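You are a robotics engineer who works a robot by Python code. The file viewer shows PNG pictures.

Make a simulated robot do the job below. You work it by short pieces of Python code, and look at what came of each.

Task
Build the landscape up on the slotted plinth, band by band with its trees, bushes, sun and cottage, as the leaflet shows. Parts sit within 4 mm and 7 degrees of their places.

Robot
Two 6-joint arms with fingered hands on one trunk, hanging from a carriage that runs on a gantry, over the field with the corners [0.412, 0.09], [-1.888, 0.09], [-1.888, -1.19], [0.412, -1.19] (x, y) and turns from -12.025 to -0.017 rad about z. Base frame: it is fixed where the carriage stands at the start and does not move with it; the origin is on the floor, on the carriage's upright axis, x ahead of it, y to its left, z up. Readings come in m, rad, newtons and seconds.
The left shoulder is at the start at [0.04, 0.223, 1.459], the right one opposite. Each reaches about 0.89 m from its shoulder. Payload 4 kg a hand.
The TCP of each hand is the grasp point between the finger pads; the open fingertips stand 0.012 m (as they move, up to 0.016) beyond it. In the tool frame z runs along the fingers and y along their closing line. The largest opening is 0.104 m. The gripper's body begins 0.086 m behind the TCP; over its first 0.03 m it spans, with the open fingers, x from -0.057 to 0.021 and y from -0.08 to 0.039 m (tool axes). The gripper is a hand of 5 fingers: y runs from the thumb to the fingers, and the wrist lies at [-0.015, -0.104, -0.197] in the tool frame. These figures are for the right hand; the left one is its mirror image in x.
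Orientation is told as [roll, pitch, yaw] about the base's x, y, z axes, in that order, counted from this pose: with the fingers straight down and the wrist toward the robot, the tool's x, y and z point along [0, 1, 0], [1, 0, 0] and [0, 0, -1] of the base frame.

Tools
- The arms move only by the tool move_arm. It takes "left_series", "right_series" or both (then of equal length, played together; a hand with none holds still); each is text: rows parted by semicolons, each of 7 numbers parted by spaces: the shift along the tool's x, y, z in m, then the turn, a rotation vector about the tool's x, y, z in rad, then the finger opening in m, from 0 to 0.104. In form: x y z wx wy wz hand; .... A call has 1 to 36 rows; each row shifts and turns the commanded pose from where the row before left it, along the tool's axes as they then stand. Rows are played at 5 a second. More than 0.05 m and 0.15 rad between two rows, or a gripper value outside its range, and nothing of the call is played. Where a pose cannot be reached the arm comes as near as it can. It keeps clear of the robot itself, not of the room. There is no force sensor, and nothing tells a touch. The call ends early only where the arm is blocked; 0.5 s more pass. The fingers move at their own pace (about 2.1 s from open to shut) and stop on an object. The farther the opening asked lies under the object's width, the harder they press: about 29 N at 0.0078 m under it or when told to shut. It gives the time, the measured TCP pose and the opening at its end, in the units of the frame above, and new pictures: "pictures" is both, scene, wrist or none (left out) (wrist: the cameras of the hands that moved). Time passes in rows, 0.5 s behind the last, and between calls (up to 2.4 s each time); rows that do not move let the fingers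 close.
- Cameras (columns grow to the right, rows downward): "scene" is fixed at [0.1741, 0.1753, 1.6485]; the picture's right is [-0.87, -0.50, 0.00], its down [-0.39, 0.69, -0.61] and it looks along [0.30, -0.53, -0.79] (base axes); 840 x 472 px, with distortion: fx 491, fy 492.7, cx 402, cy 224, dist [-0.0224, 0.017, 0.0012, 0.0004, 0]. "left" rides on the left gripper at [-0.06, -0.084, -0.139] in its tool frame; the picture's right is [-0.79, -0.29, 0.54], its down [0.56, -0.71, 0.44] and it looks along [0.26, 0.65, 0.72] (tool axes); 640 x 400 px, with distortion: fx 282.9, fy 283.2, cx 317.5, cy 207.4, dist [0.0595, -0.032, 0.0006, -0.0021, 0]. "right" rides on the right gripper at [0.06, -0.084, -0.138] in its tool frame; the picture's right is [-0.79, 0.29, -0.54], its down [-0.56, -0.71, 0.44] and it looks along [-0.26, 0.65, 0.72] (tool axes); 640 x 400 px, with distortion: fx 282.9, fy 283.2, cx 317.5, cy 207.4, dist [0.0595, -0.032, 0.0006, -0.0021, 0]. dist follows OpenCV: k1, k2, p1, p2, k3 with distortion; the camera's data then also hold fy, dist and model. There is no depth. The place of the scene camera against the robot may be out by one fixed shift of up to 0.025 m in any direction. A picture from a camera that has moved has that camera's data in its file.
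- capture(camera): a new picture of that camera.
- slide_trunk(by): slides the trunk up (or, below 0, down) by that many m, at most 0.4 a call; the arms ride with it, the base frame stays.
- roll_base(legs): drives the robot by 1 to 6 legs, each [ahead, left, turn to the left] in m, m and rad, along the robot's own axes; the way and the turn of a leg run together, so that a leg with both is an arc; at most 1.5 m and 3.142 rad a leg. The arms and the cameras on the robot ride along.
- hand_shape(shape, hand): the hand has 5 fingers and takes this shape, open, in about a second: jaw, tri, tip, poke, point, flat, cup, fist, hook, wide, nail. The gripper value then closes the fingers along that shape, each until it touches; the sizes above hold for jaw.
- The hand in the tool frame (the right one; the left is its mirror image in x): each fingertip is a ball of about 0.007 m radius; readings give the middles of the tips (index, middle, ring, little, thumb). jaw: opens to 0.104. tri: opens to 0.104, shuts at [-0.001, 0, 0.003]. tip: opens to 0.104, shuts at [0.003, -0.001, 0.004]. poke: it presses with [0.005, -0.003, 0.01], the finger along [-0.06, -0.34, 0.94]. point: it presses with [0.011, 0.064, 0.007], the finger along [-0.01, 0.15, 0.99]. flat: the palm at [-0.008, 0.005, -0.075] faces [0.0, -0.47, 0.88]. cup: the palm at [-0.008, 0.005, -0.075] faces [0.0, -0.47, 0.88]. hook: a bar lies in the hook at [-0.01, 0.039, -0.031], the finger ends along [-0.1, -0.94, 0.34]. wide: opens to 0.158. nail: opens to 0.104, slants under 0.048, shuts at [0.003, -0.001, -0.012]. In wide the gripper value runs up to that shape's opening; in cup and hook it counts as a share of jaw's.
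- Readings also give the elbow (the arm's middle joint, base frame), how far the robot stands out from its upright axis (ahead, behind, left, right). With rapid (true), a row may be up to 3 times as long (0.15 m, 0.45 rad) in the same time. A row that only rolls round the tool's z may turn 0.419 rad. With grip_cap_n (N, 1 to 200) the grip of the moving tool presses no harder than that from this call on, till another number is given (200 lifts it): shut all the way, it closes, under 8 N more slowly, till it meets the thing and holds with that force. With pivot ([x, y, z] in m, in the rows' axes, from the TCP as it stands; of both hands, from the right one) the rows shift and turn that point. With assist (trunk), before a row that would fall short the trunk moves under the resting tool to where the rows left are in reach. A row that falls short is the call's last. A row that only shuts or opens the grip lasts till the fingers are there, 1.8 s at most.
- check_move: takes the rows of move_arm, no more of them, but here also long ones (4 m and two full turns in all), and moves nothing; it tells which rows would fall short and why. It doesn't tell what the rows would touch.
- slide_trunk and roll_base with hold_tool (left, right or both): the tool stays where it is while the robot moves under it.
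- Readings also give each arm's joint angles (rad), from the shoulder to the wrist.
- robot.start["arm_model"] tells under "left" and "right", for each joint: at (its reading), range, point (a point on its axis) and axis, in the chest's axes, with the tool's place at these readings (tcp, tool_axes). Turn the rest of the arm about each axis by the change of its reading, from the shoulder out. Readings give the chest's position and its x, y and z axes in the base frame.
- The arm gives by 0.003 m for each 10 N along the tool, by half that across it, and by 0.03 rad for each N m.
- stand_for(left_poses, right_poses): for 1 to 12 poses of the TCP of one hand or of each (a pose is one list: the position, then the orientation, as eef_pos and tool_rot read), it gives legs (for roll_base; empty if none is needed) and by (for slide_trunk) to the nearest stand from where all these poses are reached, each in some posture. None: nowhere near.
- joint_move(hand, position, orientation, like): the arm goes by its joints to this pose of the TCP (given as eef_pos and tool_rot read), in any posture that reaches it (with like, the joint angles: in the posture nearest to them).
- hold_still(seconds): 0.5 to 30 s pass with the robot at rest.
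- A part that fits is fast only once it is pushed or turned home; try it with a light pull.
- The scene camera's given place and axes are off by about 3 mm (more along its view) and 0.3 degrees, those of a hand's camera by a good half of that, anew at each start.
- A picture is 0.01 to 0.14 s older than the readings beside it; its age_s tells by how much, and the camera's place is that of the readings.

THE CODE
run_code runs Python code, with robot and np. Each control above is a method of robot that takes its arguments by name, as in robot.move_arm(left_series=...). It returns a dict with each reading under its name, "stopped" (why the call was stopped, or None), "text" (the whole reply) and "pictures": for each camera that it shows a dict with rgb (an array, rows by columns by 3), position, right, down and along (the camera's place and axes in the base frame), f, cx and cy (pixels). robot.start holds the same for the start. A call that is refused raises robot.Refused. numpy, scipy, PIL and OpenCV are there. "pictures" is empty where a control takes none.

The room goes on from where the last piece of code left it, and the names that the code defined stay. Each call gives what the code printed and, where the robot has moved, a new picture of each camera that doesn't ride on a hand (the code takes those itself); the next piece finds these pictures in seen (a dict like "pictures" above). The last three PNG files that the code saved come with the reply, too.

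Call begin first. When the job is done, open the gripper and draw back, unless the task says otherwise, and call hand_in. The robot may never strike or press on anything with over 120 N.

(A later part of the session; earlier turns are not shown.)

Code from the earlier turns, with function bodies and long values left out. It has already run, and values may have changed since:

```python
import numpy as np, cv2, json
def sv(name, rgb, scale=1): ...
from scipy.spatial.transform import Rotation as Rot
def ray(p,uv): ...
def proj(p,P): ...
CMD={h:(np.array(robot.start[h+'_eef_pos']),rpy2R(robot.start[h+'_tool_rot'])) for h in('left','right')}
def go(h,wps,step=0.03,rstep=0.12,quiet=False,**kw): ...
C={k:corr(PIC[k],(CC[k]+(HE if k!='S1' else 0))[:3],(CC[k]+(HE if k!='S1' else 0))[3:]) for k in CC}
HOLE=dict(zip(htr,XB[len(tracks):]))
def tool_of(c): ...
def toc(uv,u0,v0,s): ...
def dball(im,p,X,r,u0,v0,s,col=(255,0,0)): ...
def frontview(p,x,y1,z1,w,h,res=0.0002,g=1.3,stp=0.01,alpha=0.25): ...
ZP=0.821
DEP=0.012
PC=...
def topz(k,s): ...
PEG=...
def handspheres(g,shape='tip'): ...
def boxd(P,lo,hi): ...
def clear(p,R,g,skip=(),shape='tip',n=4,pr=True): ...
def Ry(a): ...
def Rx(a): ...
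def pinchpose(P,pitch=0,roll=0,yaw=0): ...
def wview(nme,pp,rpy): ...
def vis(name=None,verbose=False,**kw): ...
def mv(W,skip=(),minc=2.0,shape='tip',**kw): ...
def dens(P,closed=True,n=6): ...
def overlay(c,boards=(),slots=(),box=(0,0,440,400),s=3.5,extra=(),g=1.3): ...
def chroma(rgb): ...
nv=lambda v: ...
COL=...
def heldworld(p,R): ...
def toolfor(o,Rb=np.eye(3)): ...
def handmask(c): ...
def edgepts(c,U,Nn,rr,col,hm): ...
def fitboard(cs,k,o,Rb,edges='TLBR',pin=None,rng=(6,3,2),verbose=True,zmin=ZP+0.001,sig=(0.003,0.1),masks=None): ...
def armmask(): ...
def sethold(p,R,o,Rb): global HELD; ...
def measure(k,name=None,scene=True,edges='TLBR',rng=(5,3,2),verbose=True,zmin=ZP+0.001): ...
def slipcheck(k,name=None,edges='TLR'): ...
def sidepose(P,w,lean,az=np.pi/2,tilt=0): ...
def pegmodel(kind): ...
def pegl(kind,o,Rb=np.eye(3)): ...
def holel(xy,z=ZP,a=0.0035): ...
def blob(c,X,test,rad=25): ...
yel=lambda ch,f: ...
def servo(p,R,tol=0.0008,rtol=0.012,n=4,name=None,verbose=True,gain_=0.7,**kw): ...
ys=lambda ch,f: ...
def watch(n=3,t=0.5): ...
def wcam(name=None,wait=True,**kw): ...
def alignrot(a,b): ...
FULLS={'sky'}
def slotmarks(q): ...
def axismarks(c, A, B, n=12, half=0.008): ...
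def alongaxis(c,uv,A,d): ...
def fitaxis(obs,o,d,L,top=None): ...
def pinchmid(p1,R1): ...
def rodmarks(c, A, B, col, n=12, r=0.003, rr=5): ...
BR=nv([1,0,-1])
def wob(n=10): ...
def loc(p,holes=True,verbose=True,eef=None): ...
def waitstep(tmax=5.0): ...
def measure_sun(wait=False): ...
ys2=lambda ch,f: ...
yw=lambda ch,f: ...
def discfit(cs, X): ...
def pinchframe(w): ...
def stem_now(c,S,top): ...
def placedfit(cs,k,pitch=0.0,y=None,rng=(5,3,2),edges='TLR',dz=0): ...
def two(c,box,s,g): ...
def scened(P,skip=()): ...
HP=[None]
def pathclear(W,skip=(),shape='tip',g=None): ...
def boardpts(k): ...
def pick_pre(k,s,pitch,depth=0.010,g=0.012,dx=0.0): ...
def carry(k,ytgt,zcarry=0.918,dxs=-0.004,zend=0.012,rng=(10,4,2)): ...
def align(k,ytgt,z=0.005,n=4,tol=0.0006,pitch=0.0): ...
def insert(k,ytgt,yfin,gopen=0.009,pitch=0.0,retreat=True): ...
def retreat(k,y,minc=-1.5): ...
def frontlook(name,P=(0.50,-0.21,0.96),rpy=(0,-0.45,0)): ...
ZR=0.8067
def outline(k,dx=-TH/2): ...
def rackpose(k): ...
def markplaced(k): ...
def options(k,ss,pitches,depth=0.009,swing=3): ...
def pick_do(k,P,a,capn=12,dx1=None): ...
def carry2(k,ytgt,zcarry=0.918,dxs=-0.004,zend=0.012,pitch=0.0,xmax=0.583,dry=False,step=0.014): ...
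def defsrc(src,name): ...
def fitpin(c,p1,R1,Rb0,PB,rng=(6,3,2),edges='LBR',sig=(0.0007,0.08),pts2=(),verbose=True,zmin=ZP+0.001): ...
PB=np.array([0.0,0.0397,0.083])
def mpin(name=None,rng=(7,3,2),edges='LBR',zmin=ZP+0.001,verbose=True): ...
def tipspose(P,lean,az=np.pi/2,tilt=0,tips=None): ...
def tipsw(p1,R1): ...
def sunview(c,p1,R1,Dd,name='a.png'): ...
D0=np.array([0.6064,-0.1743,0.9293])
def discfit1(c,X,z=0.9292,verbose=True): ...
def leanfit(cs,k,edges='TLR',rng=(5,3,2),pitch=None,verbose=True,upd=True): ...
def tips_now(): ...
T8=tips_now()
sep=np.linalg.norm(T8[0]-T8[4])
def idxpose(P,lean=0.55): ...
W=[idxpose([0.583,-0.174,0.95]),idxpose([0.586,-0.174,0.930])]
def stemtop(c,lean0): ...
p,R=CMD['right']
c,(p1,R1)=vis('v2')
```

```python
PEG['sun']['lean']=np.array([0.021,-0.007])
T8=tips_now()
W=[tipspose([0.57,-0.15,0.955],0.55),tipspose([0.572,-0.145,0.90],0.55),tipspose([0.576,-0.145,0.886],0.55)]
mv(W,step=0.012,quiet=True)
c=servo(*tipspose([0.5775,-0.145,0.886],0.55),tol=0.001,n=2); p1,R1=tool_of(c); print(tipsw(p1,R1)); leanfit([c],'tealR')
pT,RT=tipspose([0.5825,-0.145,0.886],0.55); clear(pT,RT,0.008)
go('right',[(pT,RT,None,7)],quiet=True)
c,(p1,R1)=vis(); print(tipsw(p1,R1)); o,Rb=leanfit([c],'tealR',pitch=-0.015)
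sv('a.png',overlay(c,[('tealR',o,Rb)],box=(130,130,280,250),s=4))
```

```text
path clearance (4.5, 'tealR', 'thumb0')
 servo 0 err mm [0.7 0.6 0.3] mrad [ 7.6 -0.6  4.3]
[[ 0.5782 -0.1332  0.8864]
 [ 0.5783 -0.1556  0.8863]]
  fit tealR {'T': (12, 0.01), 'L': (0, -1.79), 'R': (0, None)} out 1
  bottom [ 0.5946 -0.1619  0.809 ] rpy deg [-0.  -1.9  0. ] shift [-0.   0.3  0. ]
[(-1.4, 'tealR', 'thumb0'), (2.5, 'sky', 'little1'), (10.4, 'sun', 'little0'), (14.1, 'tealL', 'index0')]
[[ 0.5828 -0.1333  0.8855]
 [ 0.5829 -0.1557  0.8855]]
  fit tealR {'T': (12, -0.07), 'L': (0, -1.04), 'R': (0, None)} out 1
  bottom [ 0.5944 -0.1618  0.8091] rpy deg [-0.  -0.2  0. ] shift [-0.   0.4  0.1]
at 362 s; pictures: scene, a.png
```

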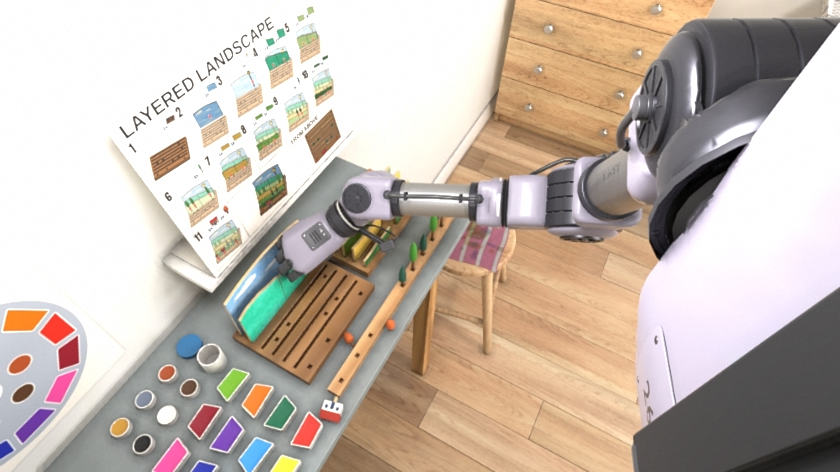

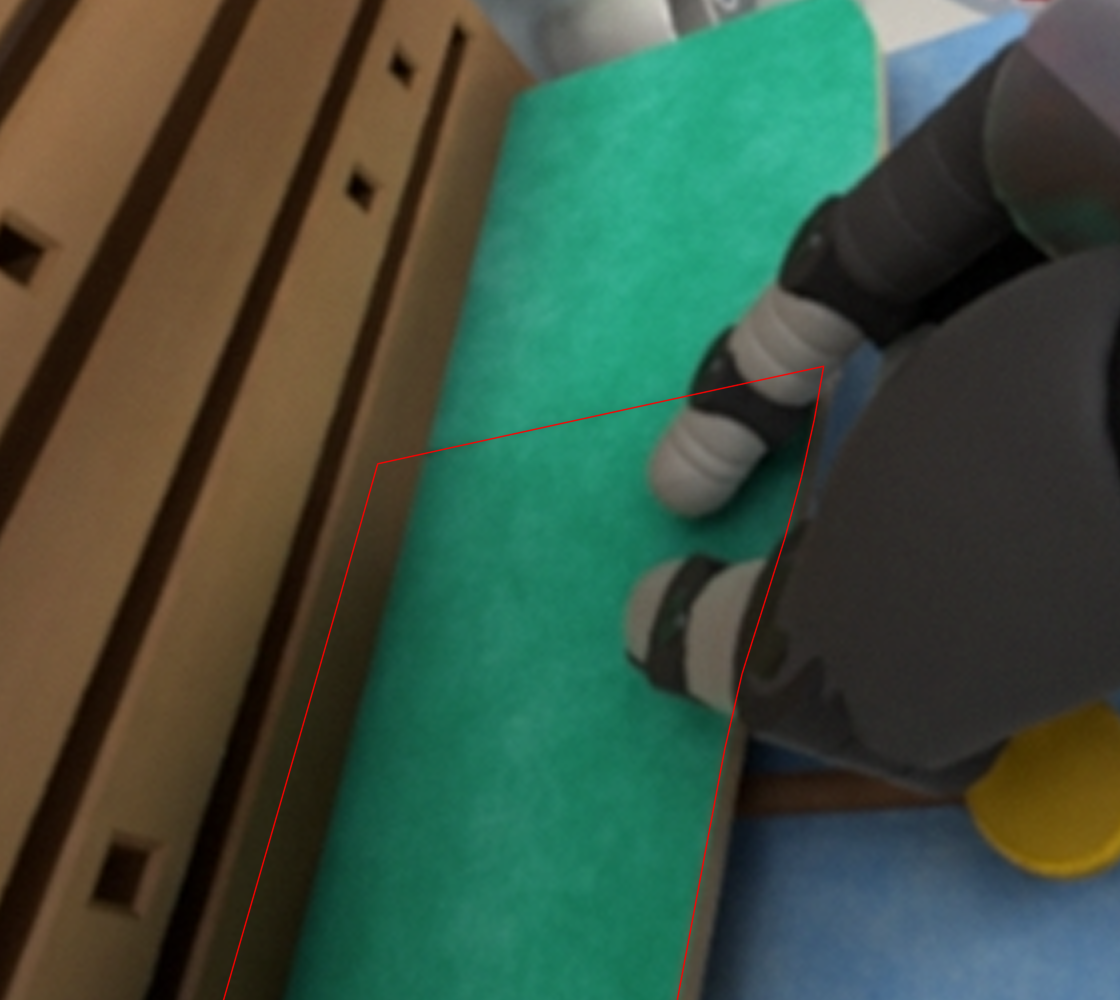

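```python
p,R=CMD['right']
mv([(p+[-0.012,0,0],None,None,2),(p+[-0.025,0,0.03],None),tipspose([0.57,-0.16,0.975],0.55)],skip=['tealR'],step=0.012,quiet=True)
c,(p1,R1)=vis('v3'); res_={kk:leanfit([c],kk) for kk in('sky','tealL','tealR')}; x=discfit1(c,np.array([0.608,-0.175,0.9292]))
print('lgL'); options('lgL',[0,0.01],[-10,-13,-16,-19])
print('lgR'); options('lgR',[0,0.01],[-10,-13,-16,-19])
```

```text
path clearance (6.5, 'sky', 'little1')
  fit sky {'T': (13, 0.03), 'L': (7, -0.03), 'R': (22, -0.04)} out 5
  bottom [ 0.6184 -0.1136  0.8091] rpy deg [-0.  -1.3  0. ] shift [ 0.  -1.1  0.1]
  fit tealL {'T': (25, -0.03), 'L': (24, 0.04), 'R': (0, 1.84)} out 4
  bottom [ 0.5945 -0.0621  0.8091] rpy deg [-0.   0.2 -0. ] shift [ 0.  -0.2  0.1]
  fit tealR {'T': (27, -0.03), 'L': (0, None), 'R': (18, 0.02)} out 0
  bottom [ 0.5946 -0.1622  0.8091] rpy deg [-0.  -2.3  0. ] shift [ 0.  -0.   0.1]
disc [ 0.608  -0.1741] yaw -4.9 r 0.0115 rms 0.93
lgL
0 -10 pick (19.1, 'grnL', 'thumb0') hold (-1.1, 'tealL', 'index1') open (-4.9, 'tealL', 'index1')
0 -13 pick (18.5, 'grnL', 'thumb0') hold (0.3, 'tealL', 'index1') open (-3.2, 'tealL', 'index1')
0 -16 pick (18.1, 'grnL', 'thumb0') hold (1.7, 'tealL', 'index1') open (-1.7, 'tealL', 'index1')
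0 -19 pick (17.6, 'grnL', 'thumb0') hold (3.2, 'tealL', 'index1') open (-0.5, 'tealL', 'index1')
0.01 -10 pick (18.6, 'grnL', 'thumb0') hold (-1.1, 'tealL', 'index1') open (-4.9, 'tealL', 'index1')
0.01 -13 pick (18.1, 'grnL', 'thumb0') hold (0.3, 'tealL', 'index1') open (-3.2, 'tealL', 'index1')
0.01 -16 pick (17.6, 'grnL', 'thumb0') hold (1.8, 'tealL', 'index1') open (-1.7, 'tealL', 'index1')
0.01 -19 pick (17.1, 'grnL', 'thumb0') hold (3.3, 'tealL', 'index1') open (-0.5, 'tealL', 'index1')
lgR
0 -10 pick (-8.4, 'yelL', 'thumb0') hold (-4.4, 'tealR', 'index1') open (-7.1, 'tealR', 'index1')
0 -13 pick (-9.0, 'yelL', 'thumb0') hold (-3.0, 'tealR', 'index1') open (-6.0, 'tealR', 'index1')
0 -16 pick (-9.4, 'yelL', 'thumb0') hold (-1.5, 'tealR', 'index1') open (-4.9, 'tealR', 'index1')
0 -19 pick (-9.8, 'yelL', 'thumb0') hold (0.1, 'tealR', 'index1') open (-3.8, 'tealR', 'index1')
0.01 -10 pick (-8.4, 'yelL', 'thumb0') hold (-4.5, 'tealR', 'index1') open (-7.1, 'tealR', 'index1')
0.01 -13 pick (-9.0, 'yelL', 'thumb0') hold (-3.2, 'tealR', 'index1') open (-6.1, 'tealR', 'index1')
0.01 -16 pick (-9.4, 'yelL', 'thumb0') hold (-1.8, 'tealR', 'index1') open (-5.0, 'tealR', 'index1')
0.01 -19 pick (-9.8, 'yelL', 'thumb0') hold (-0.3, 'tealR', 'index1') open (-3.8, 'tealR', 'index1')
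at 365 s; pictures: scene
```

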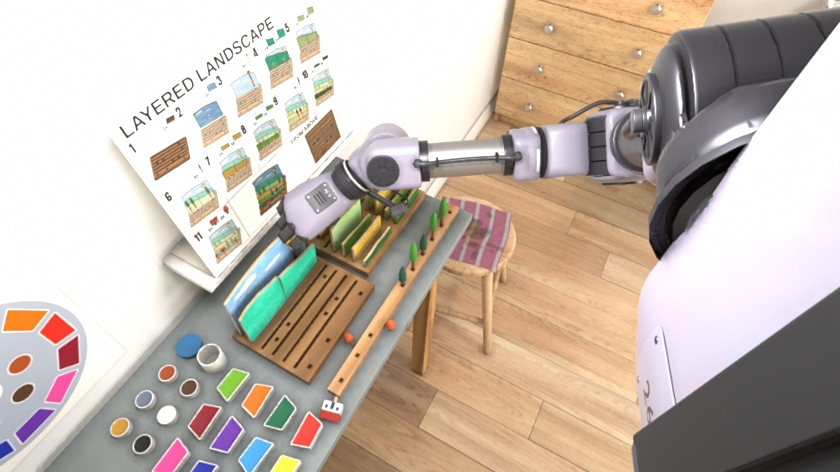

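```python
PEG['sun']['lean']=np.array([0.014,0.002])
k='lgL'
P,a=pick_pre(k,0.0,-16,depth=0.010,g=0.012)
c,(p1,R1)=vis(); o,Rb=fitboard([c],k,*rackpose(k)[1:],edges='TLR',pin=np.array([*PC[k]['pos'],0.813]),rng=(5,3,2),zmin=0.822,sigv=(0.0002,0.001,0.0003,0.001,0.05,0.001))
print('top x',o+Rb@[0,0,P[2]-ZR],'pinch',pinchmid(p1,R1))
sv('pre.png',overlay(c,[(k,o,Rb)],box=(130,215,280,150),s=4))
```

```text
grip [ 0.5752 -0.2982  0.884 ] [(16.3, 'grnL', 'thumb0'), (29.9, 'yelR', 'thumb0'), (43.6, 'lgR', 'little1'), (47.3, 'yelL', 'little1')]
path clearance (10.2, 'lgL', 'thumb0')
right t=369.3 pos [ 0.5762 -0.3016  0.9159] rpy [ 0.148 -0.288 -0.488] open 0.0117 err [ 2.3 -1.  -1.1] [-0.001 -0.002 -0.003] stopped None
 servo 0 err mm [ 0.2 -1.5 -1.1] mrad [-1.  -1.5 -3.7]
 servo 1 err mm [-0.8  0.1 -0.1] mrad [-0.9 -1.7 -3.7]
  fit lgL {'T': (11, 0.1), 'L': (21, -0.14), 'R': (7, -0.28)} out 1
  bottom [ 0.5749 -0.2981  0.8065] rpy deg [-0.   0.1 -0. ] shift [-0.3  0.1 -0.2]
top x [ 0.575  -0.298   0.8838] pinch [ 0.5748 -0.2971  0.9067]
at 373 s; pictures: scene, pre.png
```

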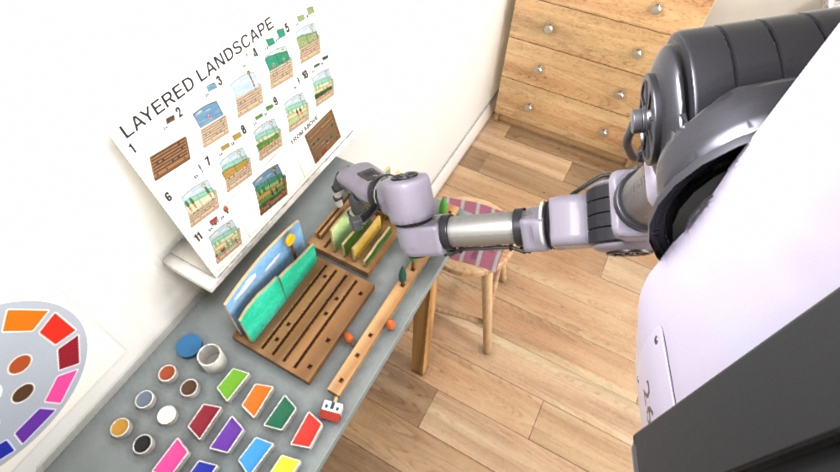

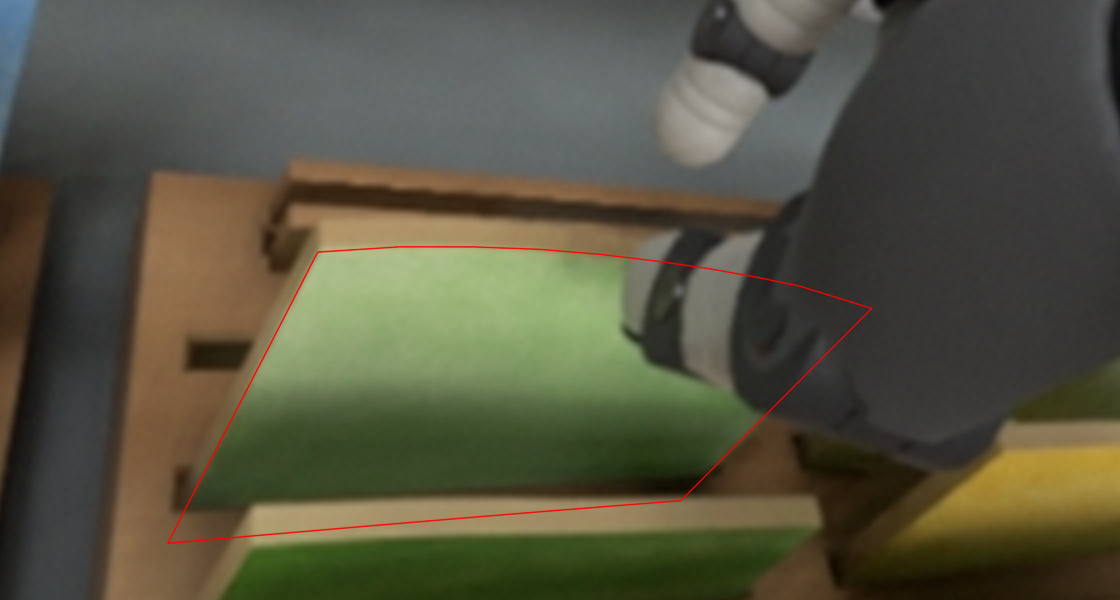

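```python
pick_do(k,P,a,capn=12)
```

```text
path clearance (16.3, 'grnL', 'thumb0')
 servo 0 err mm [-0.1 -1.  -0.1] mrad [-0.7 -1.6  6.1]
0.0019 [0.0063, 0.0061, 0.0038] [-0.0005, -0.007, 0.0016] pinch [ 0.5754 -0.2986  0.8846]
lag [0.4 0.8 0.4]
0.0019 [0.0063, 0.0061, 0.0038] [-0.0009, -0.0076, 0.0033]
at 381 s; pictures: scene, pick.png
```

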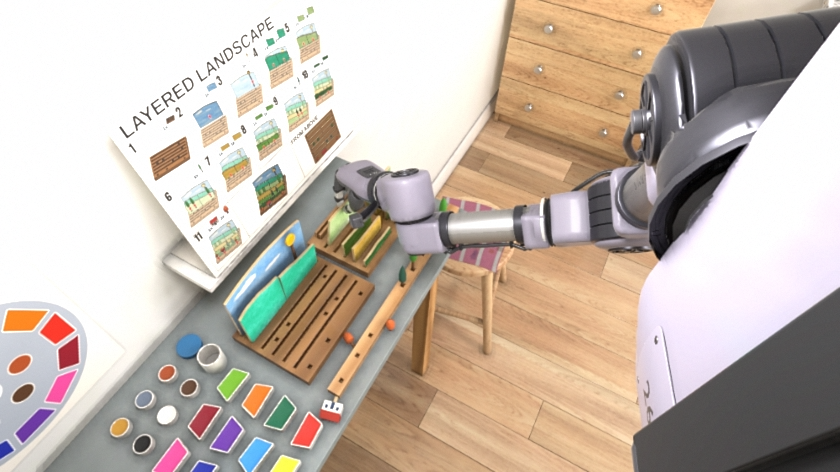

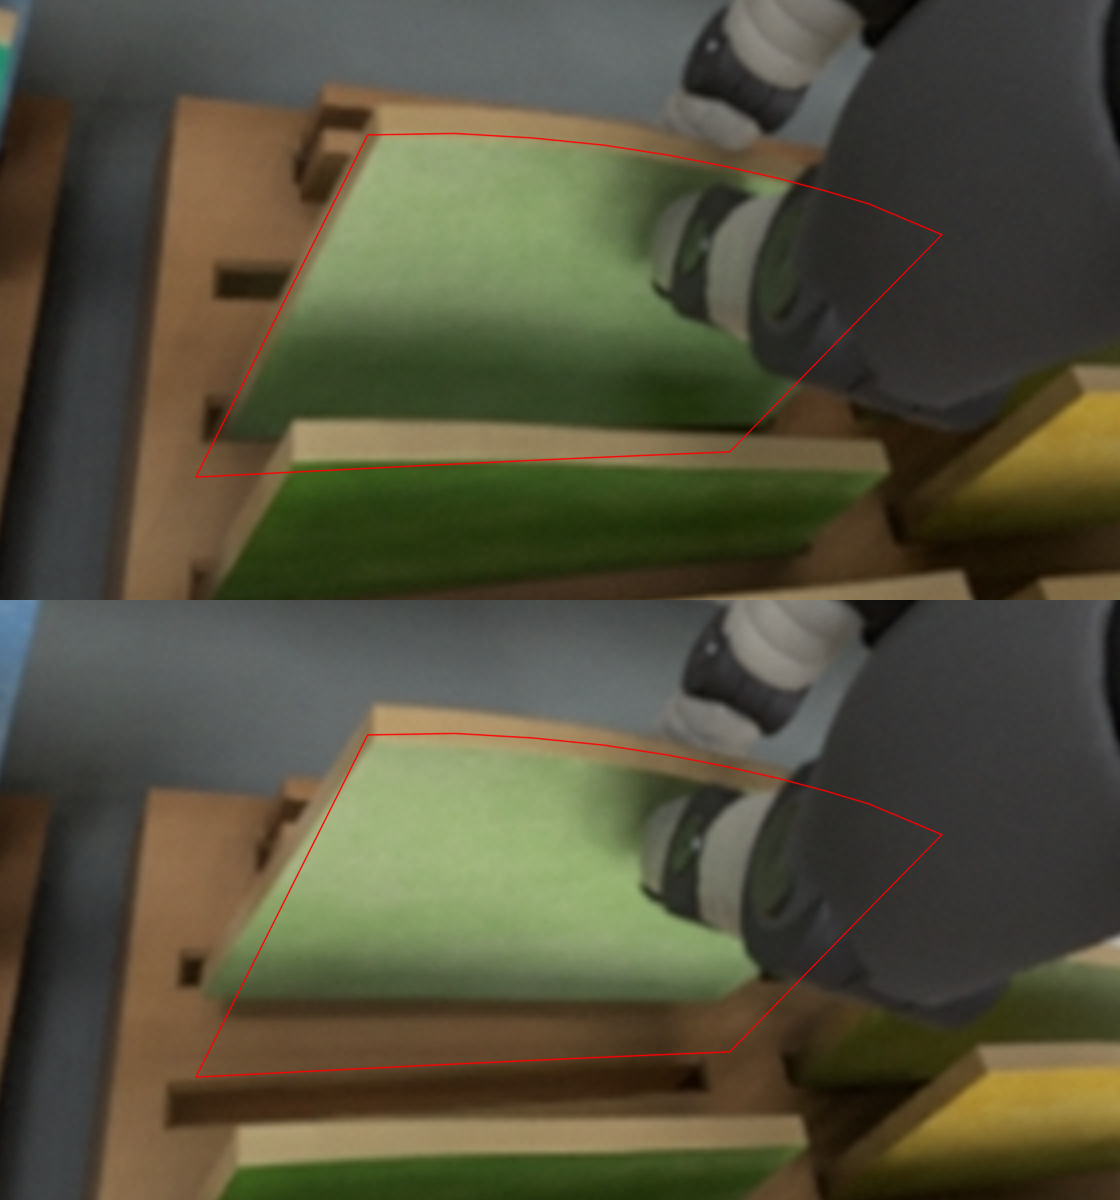

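```python
def edgescore(c,k,o,Rb,edges='TLBR',zmin=0):
    O=outline(k); segs={'T':O[:11],'R':O[10:12],'B':O[11:13],'L':O[[12,0]]}; cen=O.mean(0); n=0; hm=handmask(c)
    for e in edges:
        P=dens(segs[e],False,3 if e=='T' else 20)[2:-2]; T_=np.gradient(P,axis=0); W=o+P@Rb.T; U=proj(c,W); T=proj(c,W+T_@Rb.T*0.1)-U; T/=np.linalg.norm(T,axis=1)[:,None]; Nn=np.c_[T[:,1],-T[:,0]]
        Nn*=np.sign(((U-proj(c,o+(P+0.05*(cen-P))@Rb.T))*Nn).sum(1))[:,None]
        t=edgepts(c,U,Nn,2,COL[PC[k]['band']],hm); n+=int((np.isfinite(t)&(np.abs(np.nan_to_num(t,nan=9))<0.8)&(W[:,2]>zmin)).sum())
    return n
def firstfit(k,pitches=(0,-3,-6,-9,-12),rolls=(0,),name=None):
    global PB
    c,(p1,R1)=vis(name); o0,Rb0=heldworld(p1,R1); pm=pinchmid(p1,R1); PB=Rb0.T@(pm-o0); PB[0]=0; best=None
    for pt in pitches:
      for ro in rolls:
        Rg=Ry(np.radians(pt))@Rx(np.radians(ro))@Rb0
        o,Rb=fitboard([c],k,pm-Rg@PB,Rg,pin=pm,rng=(6,3,2),sig=(0.001,0.08),verbose=False); sc_=edgescore(c,k,o,Rb)
        if best is None or sc_>best[0]: best=(sc_,o,Rb)
    _,o,Rb=best; o,Rb=fitboard([c],k,o,Rb,pin=pm,rng=(2,2),sig=(0.001,0.08)); print('score',best[0],'pinch in board',PB,'->',Rb.T@(pm-o)); PB=Rb.T@(pm-o)
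    sethold(p1,R1,o,Rb); CMD['right']=(p1,R1); PC[k]['pos']=None; HP[0]=boardpts(k)
    sv('a.png',overlay(c,[(k,o,Rb)],box=(130,215,280,150),s=4)); return c,o,Rb
def placeopts(k,y,pitches=(0,-3,-6,-9)):
    for pt in pitches:
        out=[]
        for z in (ZP+0.003,ZP-0.005,ZP-0.012):
            p,R=toolfor([PC[k]['dest'][0],y,z],Ry(np.radians(pt))); out.append((clear(p,R,-0.002,skip=[k],pr=False)[0],clear(p,R,0.008,skip=[k],pr=False)[0][0]))
        print(pt,out)
c,o,Rb=firstfit(k); placeopts(k,-0.0625)
```

```text
fit lgL {'T': (9, -0.05), 'L': (24, -0.02), 'B': (27, 0.01), 'R': (3, -0.12)} out 1
  bottom [ 0.5866 -0.2966  0.8371] rpy deg [ 0.6 -9.  -1.2] shift [-0.3  0.1  0.5]
score 44 pinch in board [ 0.     -0.0005  0.077 ] -> [ 0.0008 -0.0007  0.0758]
0 [((1.1, 'tealL', 'index0'), -2.5), ((-0.4, 'tealL', 'index1'), -4.6), ((-2.1, 'tealL', 'index1'), -5.7)]
-3 [((5.9, 'tealL', 'index0'), 2.1), ((4.7, 'tealL', 'index1'), 0.6), ((3.2, 'tealL', 'index1'), -0.3)]
-6 [((10.7, 'tealL', 'index0'), 6.8), ((9.7, 'tealL', 'index1'), 5.7), ((8.7, 'tealL', 'index1'), 5.1)]
-9 [((15.4, 'tealL', 'index0'), 11.6), ((14.8, 'tealL', 'index1'), 10.8), ((14.3, 'tealL', 'index1'), 10.5)]
at 381 s; pictures: scene, a.png
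```

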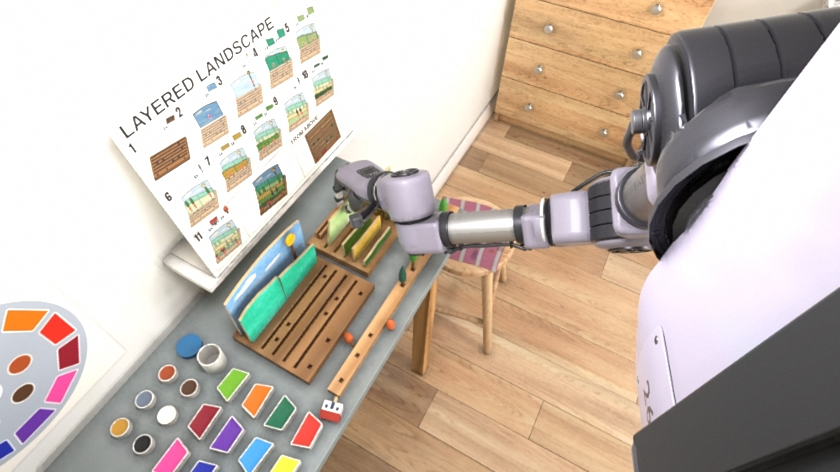

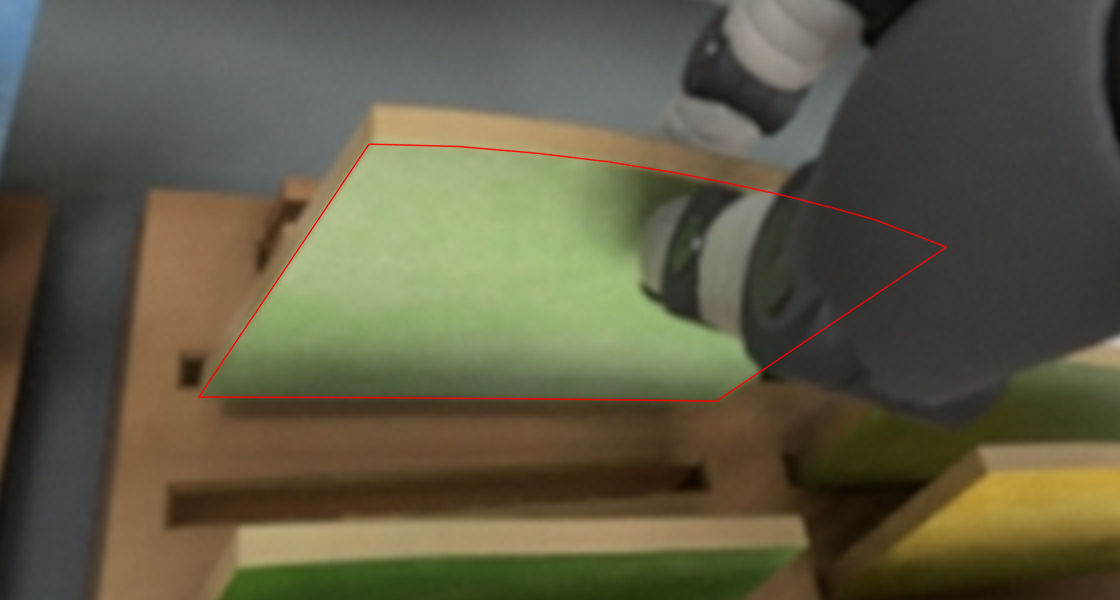

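```python
def showb(c,o,Rb,name='a.png',box=(120,220,280,150),s=5): sv(name,overlay(c,[(k,o,Rb)],[PC[k]['dest'][0]],box=box,s=s))
def align2(y,pitch,z=0.005,roll=0.0,n=4,tol=0.0007,edges='TLBR',minc=-1.0):
    tgt=np.array([PC[k]['dest'][0],y,ZP+z]); Rt=Ry(np.radians(pitch))@Rx(np.radians(roll))
    c,o,Rb=mpin(edges=edges,verbose=False)
    for i in range(n):
        e=o-tgt; ang=Rot.from_matrix(Rb@Rt.T).as_rotvec(); print('  err mm',np.round(e*1000,1),'deg',np.round(np.degrees(ang),1))
        if np.abs(e[:2]).max()<tol and abs(e[2])<0.002 and abs(ang[2])<0.014 and np.abs(ang).max()<0.025: break
        W=[toolfor(tgt,Rt)+(None,3)]; w=pathclear(W,skip=['plinth']); print('  clearance',w)
        if w[0]<minc: print('too close'); break
        go('right',W,quiet=True,step=0.005); c,o,Rb=mpin(edges=edges,verbose=False)
    showb(c,o,Rb); return c,o,Rb
carry2(k,-0.0635,pitch=np.radians(-3.5),dxs=-0.003,zend=0.012)
c,o,Rb=align2(-0.0635,-3.5)
```

```text
path clearance (9.5, 'plinth', 'held')
  BL [ 0.5671 -0.0165  0.8322] BR [ 0.5688 -0.1159  0.8334] lag [-0.1 -1.5 -0.8] thumb [-0.0008, -0.0069, 0.002]
  err mm [-2.7 -2.7  6.8] deg [-0.7 -0.7  1. ]
  clearance (6.4, 'tealL', 'index0')
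  BL [ 0.5706 -0.0118  0.8266] BR [ 0.5706 -0.1112  0.8263] lag [-0.2  1.8  0.5] thumb [-0.0008, -0.0069, 0.002]
  err mm [-0.   2.   0.5] deg [ 0.2 -0.1 -0. ]
  clearance (6.4, 'tealL', 'index0')
  BL [ 0.5707 -0.0139  0.8251] BR [ 0.5707 -0.1133  0.8253] lag [ 0.5  0.  -0.9] thumb [-0.0008, -0.0069, 0.002]
  err mm [ 0.1 -0.1 -0.8] deg [-0.1  0.4  0. ]
at 391 s; pictures: scene, a.png
```

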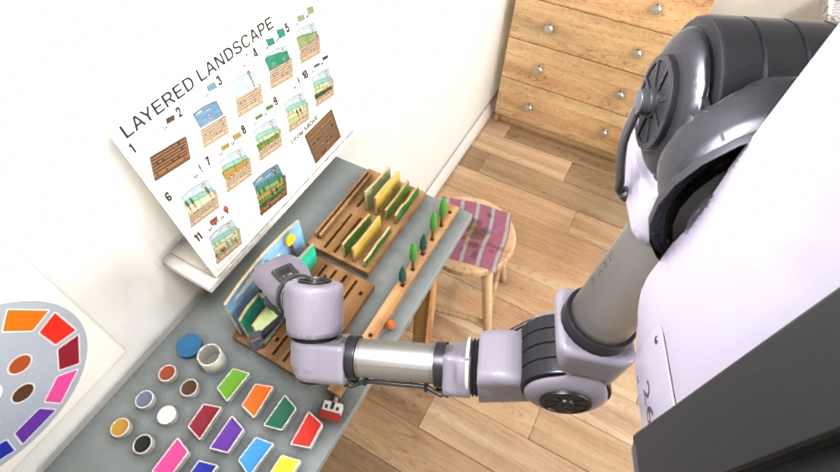

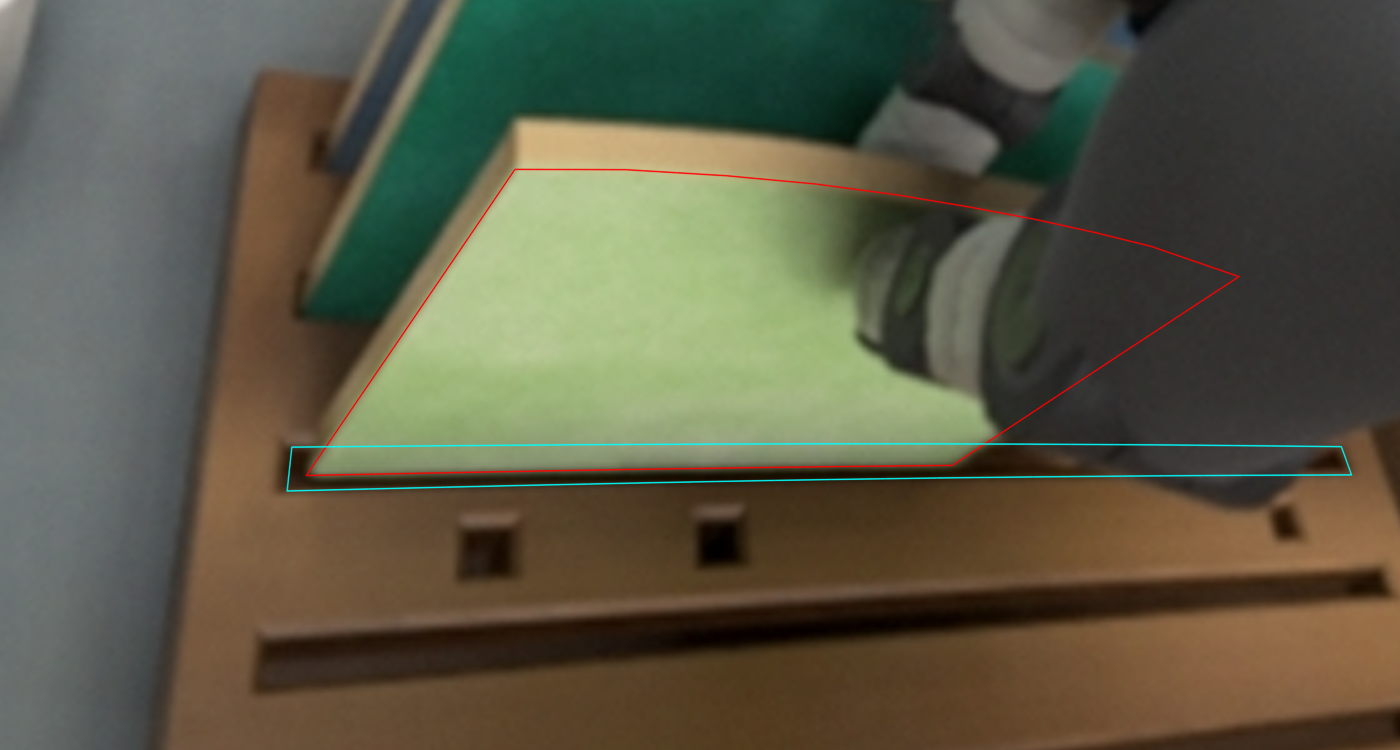

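```python
def down2(y,yfin,pitch,pitch2=None):
    x=PC[k]['dest'][0]; Rt=Ry(np.radians(pitch)); Rt2=Ry(np.radians(pitch if pitch2 is None else pitch2))
    go('right',[toolfor([x,y,ZP-0.005],Rt)+(None,4)],quiet=True); pc=CMD['right'][0].copy()
    c,(p1,R1)=vis(); o0,Rb0=heldworld(p1,R1); o,Rb=fitboard([c],k,o0,Rb0,pin=pinchmid(p1,R1),edges='TLR',rng=(5,3,2),sig=(0.002,0.05),zmin=ZP+0.003); lag=p1-pc; print('  lag',np.round(lag*1000,1),'slip',np.round((o-o0)*1000,1))
    if o[2]>ZP-0.002 or lag[2]>0.003 or abs(o[0]-x)>0.003:
        showb(c,o,Rb); raise RuntimeError('not in')
    CMD['right']=(p1,R1); o=o.copy(); o[0]=np.clip(o[0],x-0.0005,x+0.0005); sethold(p1,R1,o,Rb)
    go('right',[toolfor([x,yfin,ZP-0.008],Rt2)+(None,2),toolfor([x,yfin,ZP-DEP-0.0005],Rt2)+(None,3)],quiet=True); pc=CMD['right'][0].copy()
    c,(p1,R1)=vis(); o0,Rb0=heldworld(p1,R1); o,Rb=fitboard([c],k,o0,Rb0,pin=pinchmid(p1,R1),edges='TLR',rng=(5,3,2),sig=(0.002,0.05),zmin=ZP+0.003); print('  lag',np.round((p1-pc)*1000,1),'slip',np.round((o-o0)*1000,1))
    CMD['right']=(p1,R1); showb(c,o,Rb); return c,o,Rb
c,o,Rb=down2(-0.0635,-0.062,-3.2,-2.8)
```

```text
fit lgL {'T': (8, -0.02), 'L': (24, 0.03), 'R': (0, None)} out 0
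  bottom [ 0.5712 -0.063   0.8165] rpy deg [ 0.4 -3.6 -1.1] shift [-0.1 -0.1 -0.5]
  lag [0.1 0.3 1. ] slip [ 0.6  0.4 -0.5]
  fit lgL {'T': (8, -0.02), 'L': (22, 0.03), 'R': (0, None)} out 0
  bottom [ 0.571  -0.0619  0.8095] rpy deg [ 0.5 -3.2 -1.2] shift [-0. -0. -0.]
  lag [-0.1 -0.6  1. ] slip [ 0.   0.6 -0. ]
at 394 s; pictures: scene, a.png
```

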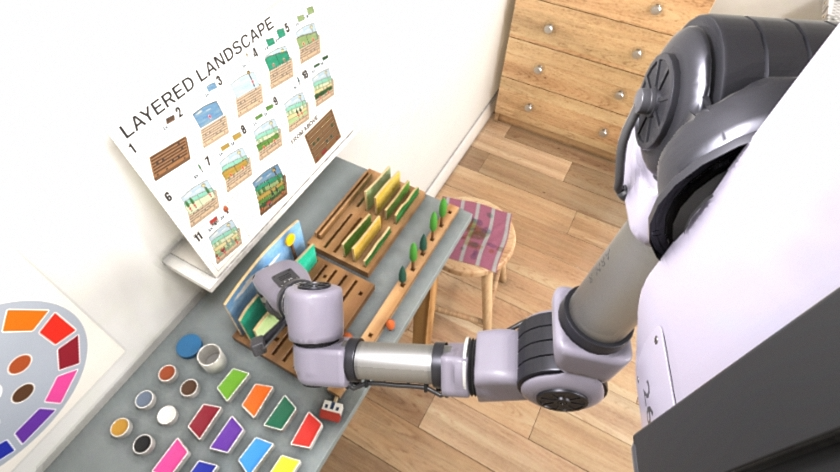

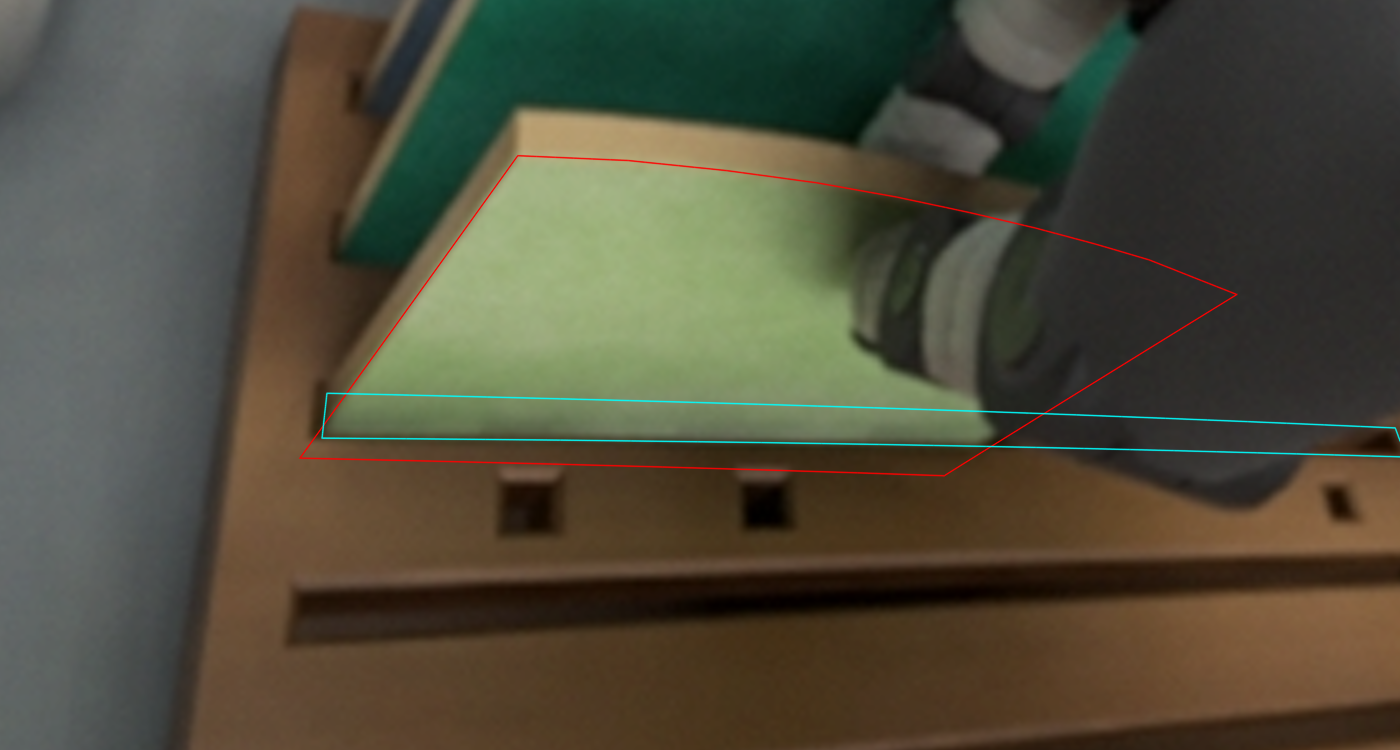

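```python
def upright(o,Rb,dp=-6,xoff=0.0005,dry=False):
    p1,R1=CMD['right']; pm=pinchmid(p1,R1); zb=(Rb.T@(pm-o))[2]; dx=PC[k]['dest'][0]+xoff-(o+Rb@[0,0,zb])[0]
    Rd=Ry(np.radians(dp)); R2=Rd@R1; p2=pm+[dx,0,-0.0002]-Rd@(pm-p1)
    print('dx',round(dx*1000,1),clear(p2,R2,-0.002,skip=[k],pr=False)[:2],clear(p2,R2,0.008,skip=[k],pr=False)[:2])
    if dry: return
    go('right',[(p2,R2,None,5)],quiet=True); c,(p1,R1)=vis(); print('lag',np.round((p1-p2)*1000,1)); CMD['right']=(p1,R1)
    PC[k]['pos']=np.array([PC[k]['dest'][0],o[1]]); markplaced(k); o,Rb=leanfit([c],k,pitch=0.0); showb(c,o,Rb); return c,o,Rb
def release(g=0.008,minc=-1.5,back=0.05,up=0.05):
    go('right',[(None,None,g,4)],quiet=True); HP[0]=None
    c,(p1,R1)=vis(); CMD['right']=(p1,R1); x=PC[k]['dest'][0]; dx=np.clip(x+0.0005-pinchmid(p1,R1)[0],-0.001,0.001); print('pinch',pinchmid(p1,R1))
    mv([(p1+[dx,0,0.002],None,None,1),(p1+[dx-0.001,0,0.014],None,None,3),(p1+[dx-0.003,0,0.023],None,None,2),(p1+[-back,0,up],None)],skip=[k],minc=minc,step=0.015,quiet=True)
    c=wcam(k+'_in',verbose=False); res_={}
    for kk in PC:
        if 'dz' in PC[kk] and PC[kk]['pos'] is not None and (kk==k or abs(PC[kk]['pos'][0]-x)<0.03): res_[kk]=leanfit([c],kk)
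    sv('in.png',overlay(c,[(kk,*v) for kk,v in res_.items()],box=(60,100,360,240),s=4)); return c
upright(o,Rb,-6,dry=True); upright(o,Rb,-8,dry=True)
c,o,Rb=upright(o,Rb,-7)
```

```text
dx 4.3 [(0.8, 'tealL', 'index1'), (20.0, 'sky', 'middle1')] [(-2.9, 'tealL', 'index1'), (16.8, 'sky', 'index1')]
dx 4.3 [(1.8, 'tealL', 'index1'), (21.3, 'sky', 'middle1')] [(-1.8, 'tealL', 'index1'), (18.4, 'sky', 'index1')]
dx 4.3 [(1.3, 'tealL', 'index1'), (20.6, 'sky', 'middle1')] [(-2.3, 'tealL', 'index1'), (17.6, 'sky', 'index1')]
lag [-0.3  0.7 -0.7]
  fit lgL {'T': (7, -0.23), 'L': (22, -0.02), 'R': (2, 0.33)} out 1
  bottom [ 0.5706 -0.0613  0.8092] rpy deg [0.  0.2 0. ] shift [0.1 0.6 0.2]
at 396 s; pictures: scene, a.png
```

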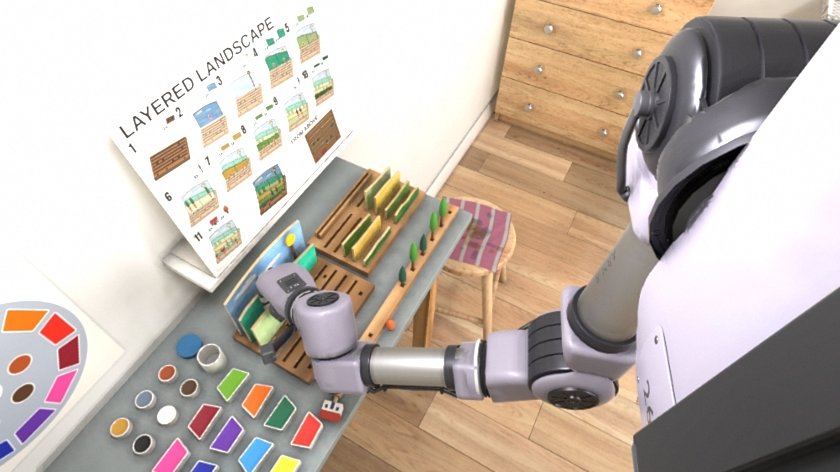

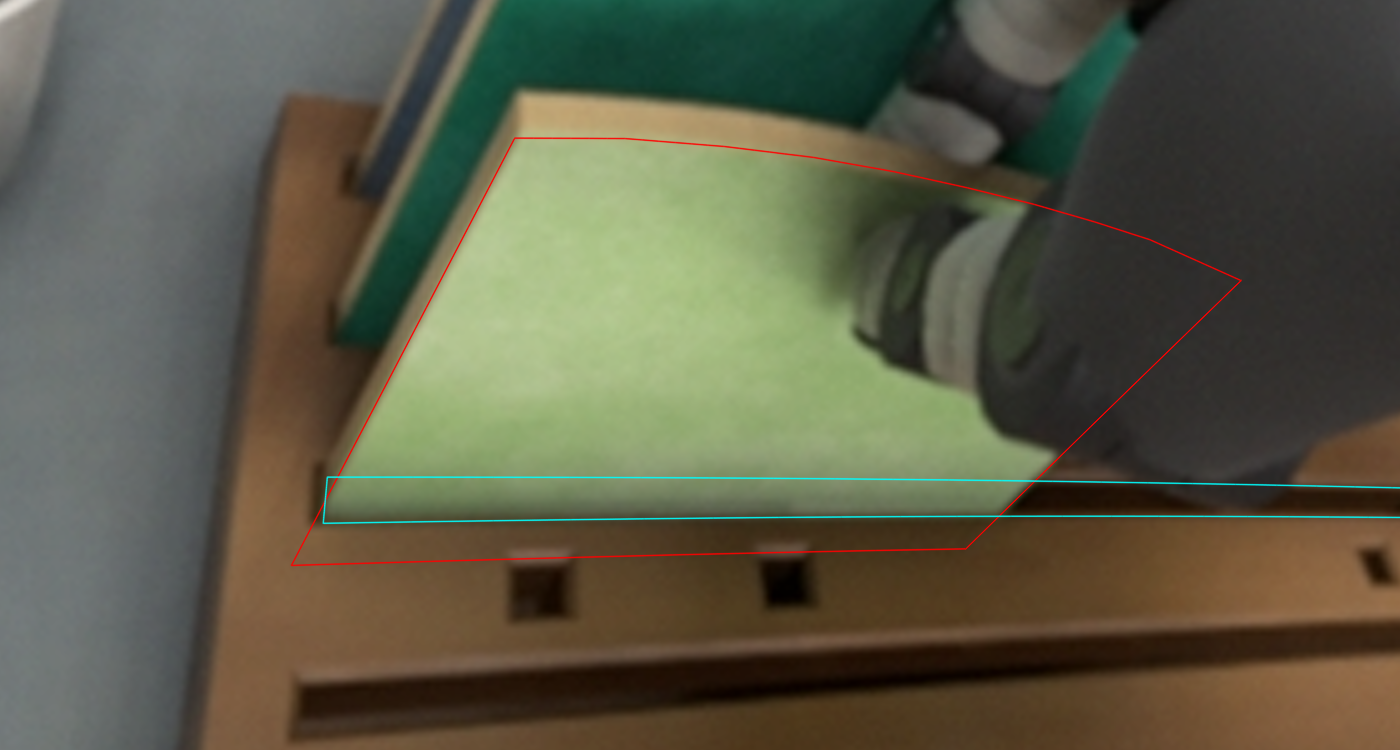

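```python
c=release(0.008,minc=-3.0)
```

```text
pinch [ 0.5728 -0.062   0.884 ]
path clearance (-1.9, 'tealL', 'index1')
  fit tealL {'T': (20, 0.23), 'L': (23, 0.07), 'R': (0, None)} out 5
  bottom [ 0.5942 -0.0622  0.809 ] rpy deg [ 0.   2.5 -0. ] shift [ 0.  -0.3  0. ]
Traceback (most recent call last):
  File "code121", line 1, in <module>
    c=release(0.008,minc=-3.0)
  File "code120", line 14, in release
    if 'dz' in PC[kk] and PC[kk]['pos'] is not None and (kk==k or abs(PC[kk]['pos'][0]-x)<0.03): res_[kk]=leanfit([c],kk)
                                                                                                          ~~~~~~~^^^^^^^^
  File "code106", line 14, in leanfit
    o,Rb=fitboard(cs,k,o,Rb,edges=edges,masks=armmask(),pin=piv,rng=rng,zmin=ZP+0.003,sigv=(0.0001,0.0005,0.0003,0.001,0.05,0.001),verbose=verbose)
         ~~~~~~~~^^^^^^^^^^^^^^^^^^^^^^^^^^^^^^^^^^^^^^^^^^^^^^^^^^^^^^^^^^^^^^^^^^^^^^^^^^^^^^^^^^^^^^^^^^^^^^^^^^^^^^^^^^^^^^^^^^^^^^^^^^^^^^^^^^
ValueError: need at least one array to concatenate
at 401 s; pictures: scene
```

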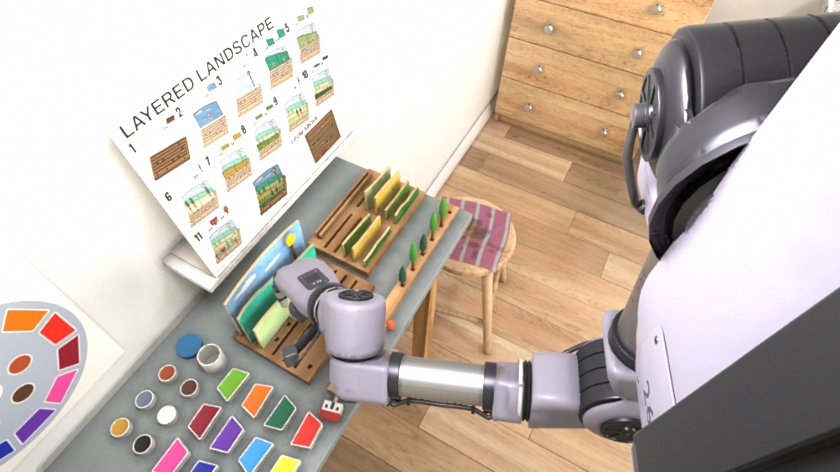

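```python
def fitall(cs,ks,name='in.png',box=(60,100,360,240),s=4):
    res_={}
    for kk in ks:
        try: res_[kk]=leanfit(cs,kk)
        except ValueError: print('  not seen',kk)
    sv(name,overlay(cs[0],[(kk,*v) for kk,v in res_.items()],box=box,s=s)); return res_
def release(g=0.008,minc=-1.5,back=0.05,up=0.05):
    go('right',[(None,None,g,4)],quiet=True); HP[0]=None
    c,(p1,R1)=vis(); CMD['right']=(p1,R1); x=PC[k]['dest'][0]; dx=np.clip(x+0.0005-pinchmid(p1,R1)[0],-0.001,0.001); print('pinch',pinchmid(p1,R1))
    mv([(p1+[dx,0,0.002],None,None,1),(p1+[dx-0.001,0,0.014],None,None,3),(p1+[dx-0.003,0,0.023],None,None,2),(p1+[-back,0,up],None)],skip=[k],minc=minc,step=0.015,quiet=True)
    c=wcam(k+'_in',verbose=False)
    fitall([c],[kk for kk in PC if 'dz' in PC[kk] and PC[kk]['pos'] is not None and abs(PC[kk]['pos'][0]-x)<0.03]); return c
FULLS.add('lg') if isinstance(FULLS,set) else FULLS.append('lg')
_=fitall([C['lgL_in']],['sky','tealL','lgL'])
```

```text
fit sky {'T': (12, 0.02), 'L': (8, -0.05), 'R': (0, None)} out 5
  bottom [ 0.6184 -0.1124  0.809 ] rpy deg [ 0.  -1.4 -0. ] shift [0.  0.1 0. ]
  fit tealL {'T': (20, 0.24), 'L': (23, 0.07), 'R': (0, None)} out 5
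  bottom [ 0.5942 -0.0622  0.809 ] rpy deg [ 0.   2.6 -0. ] shift [ 0.  -0.3  0. ]
  fit lgL {'T': (19, 0.08), 'L': (11, -0.1), 'R': (3, -0.09)} out 0
  bottom [ 0.5708 -0.0613  0.8089] rpy deg [-0.  -2.3 -0. ] shift [-0.   0.7 -0.1]
at 401 s; pictures: in.png
```

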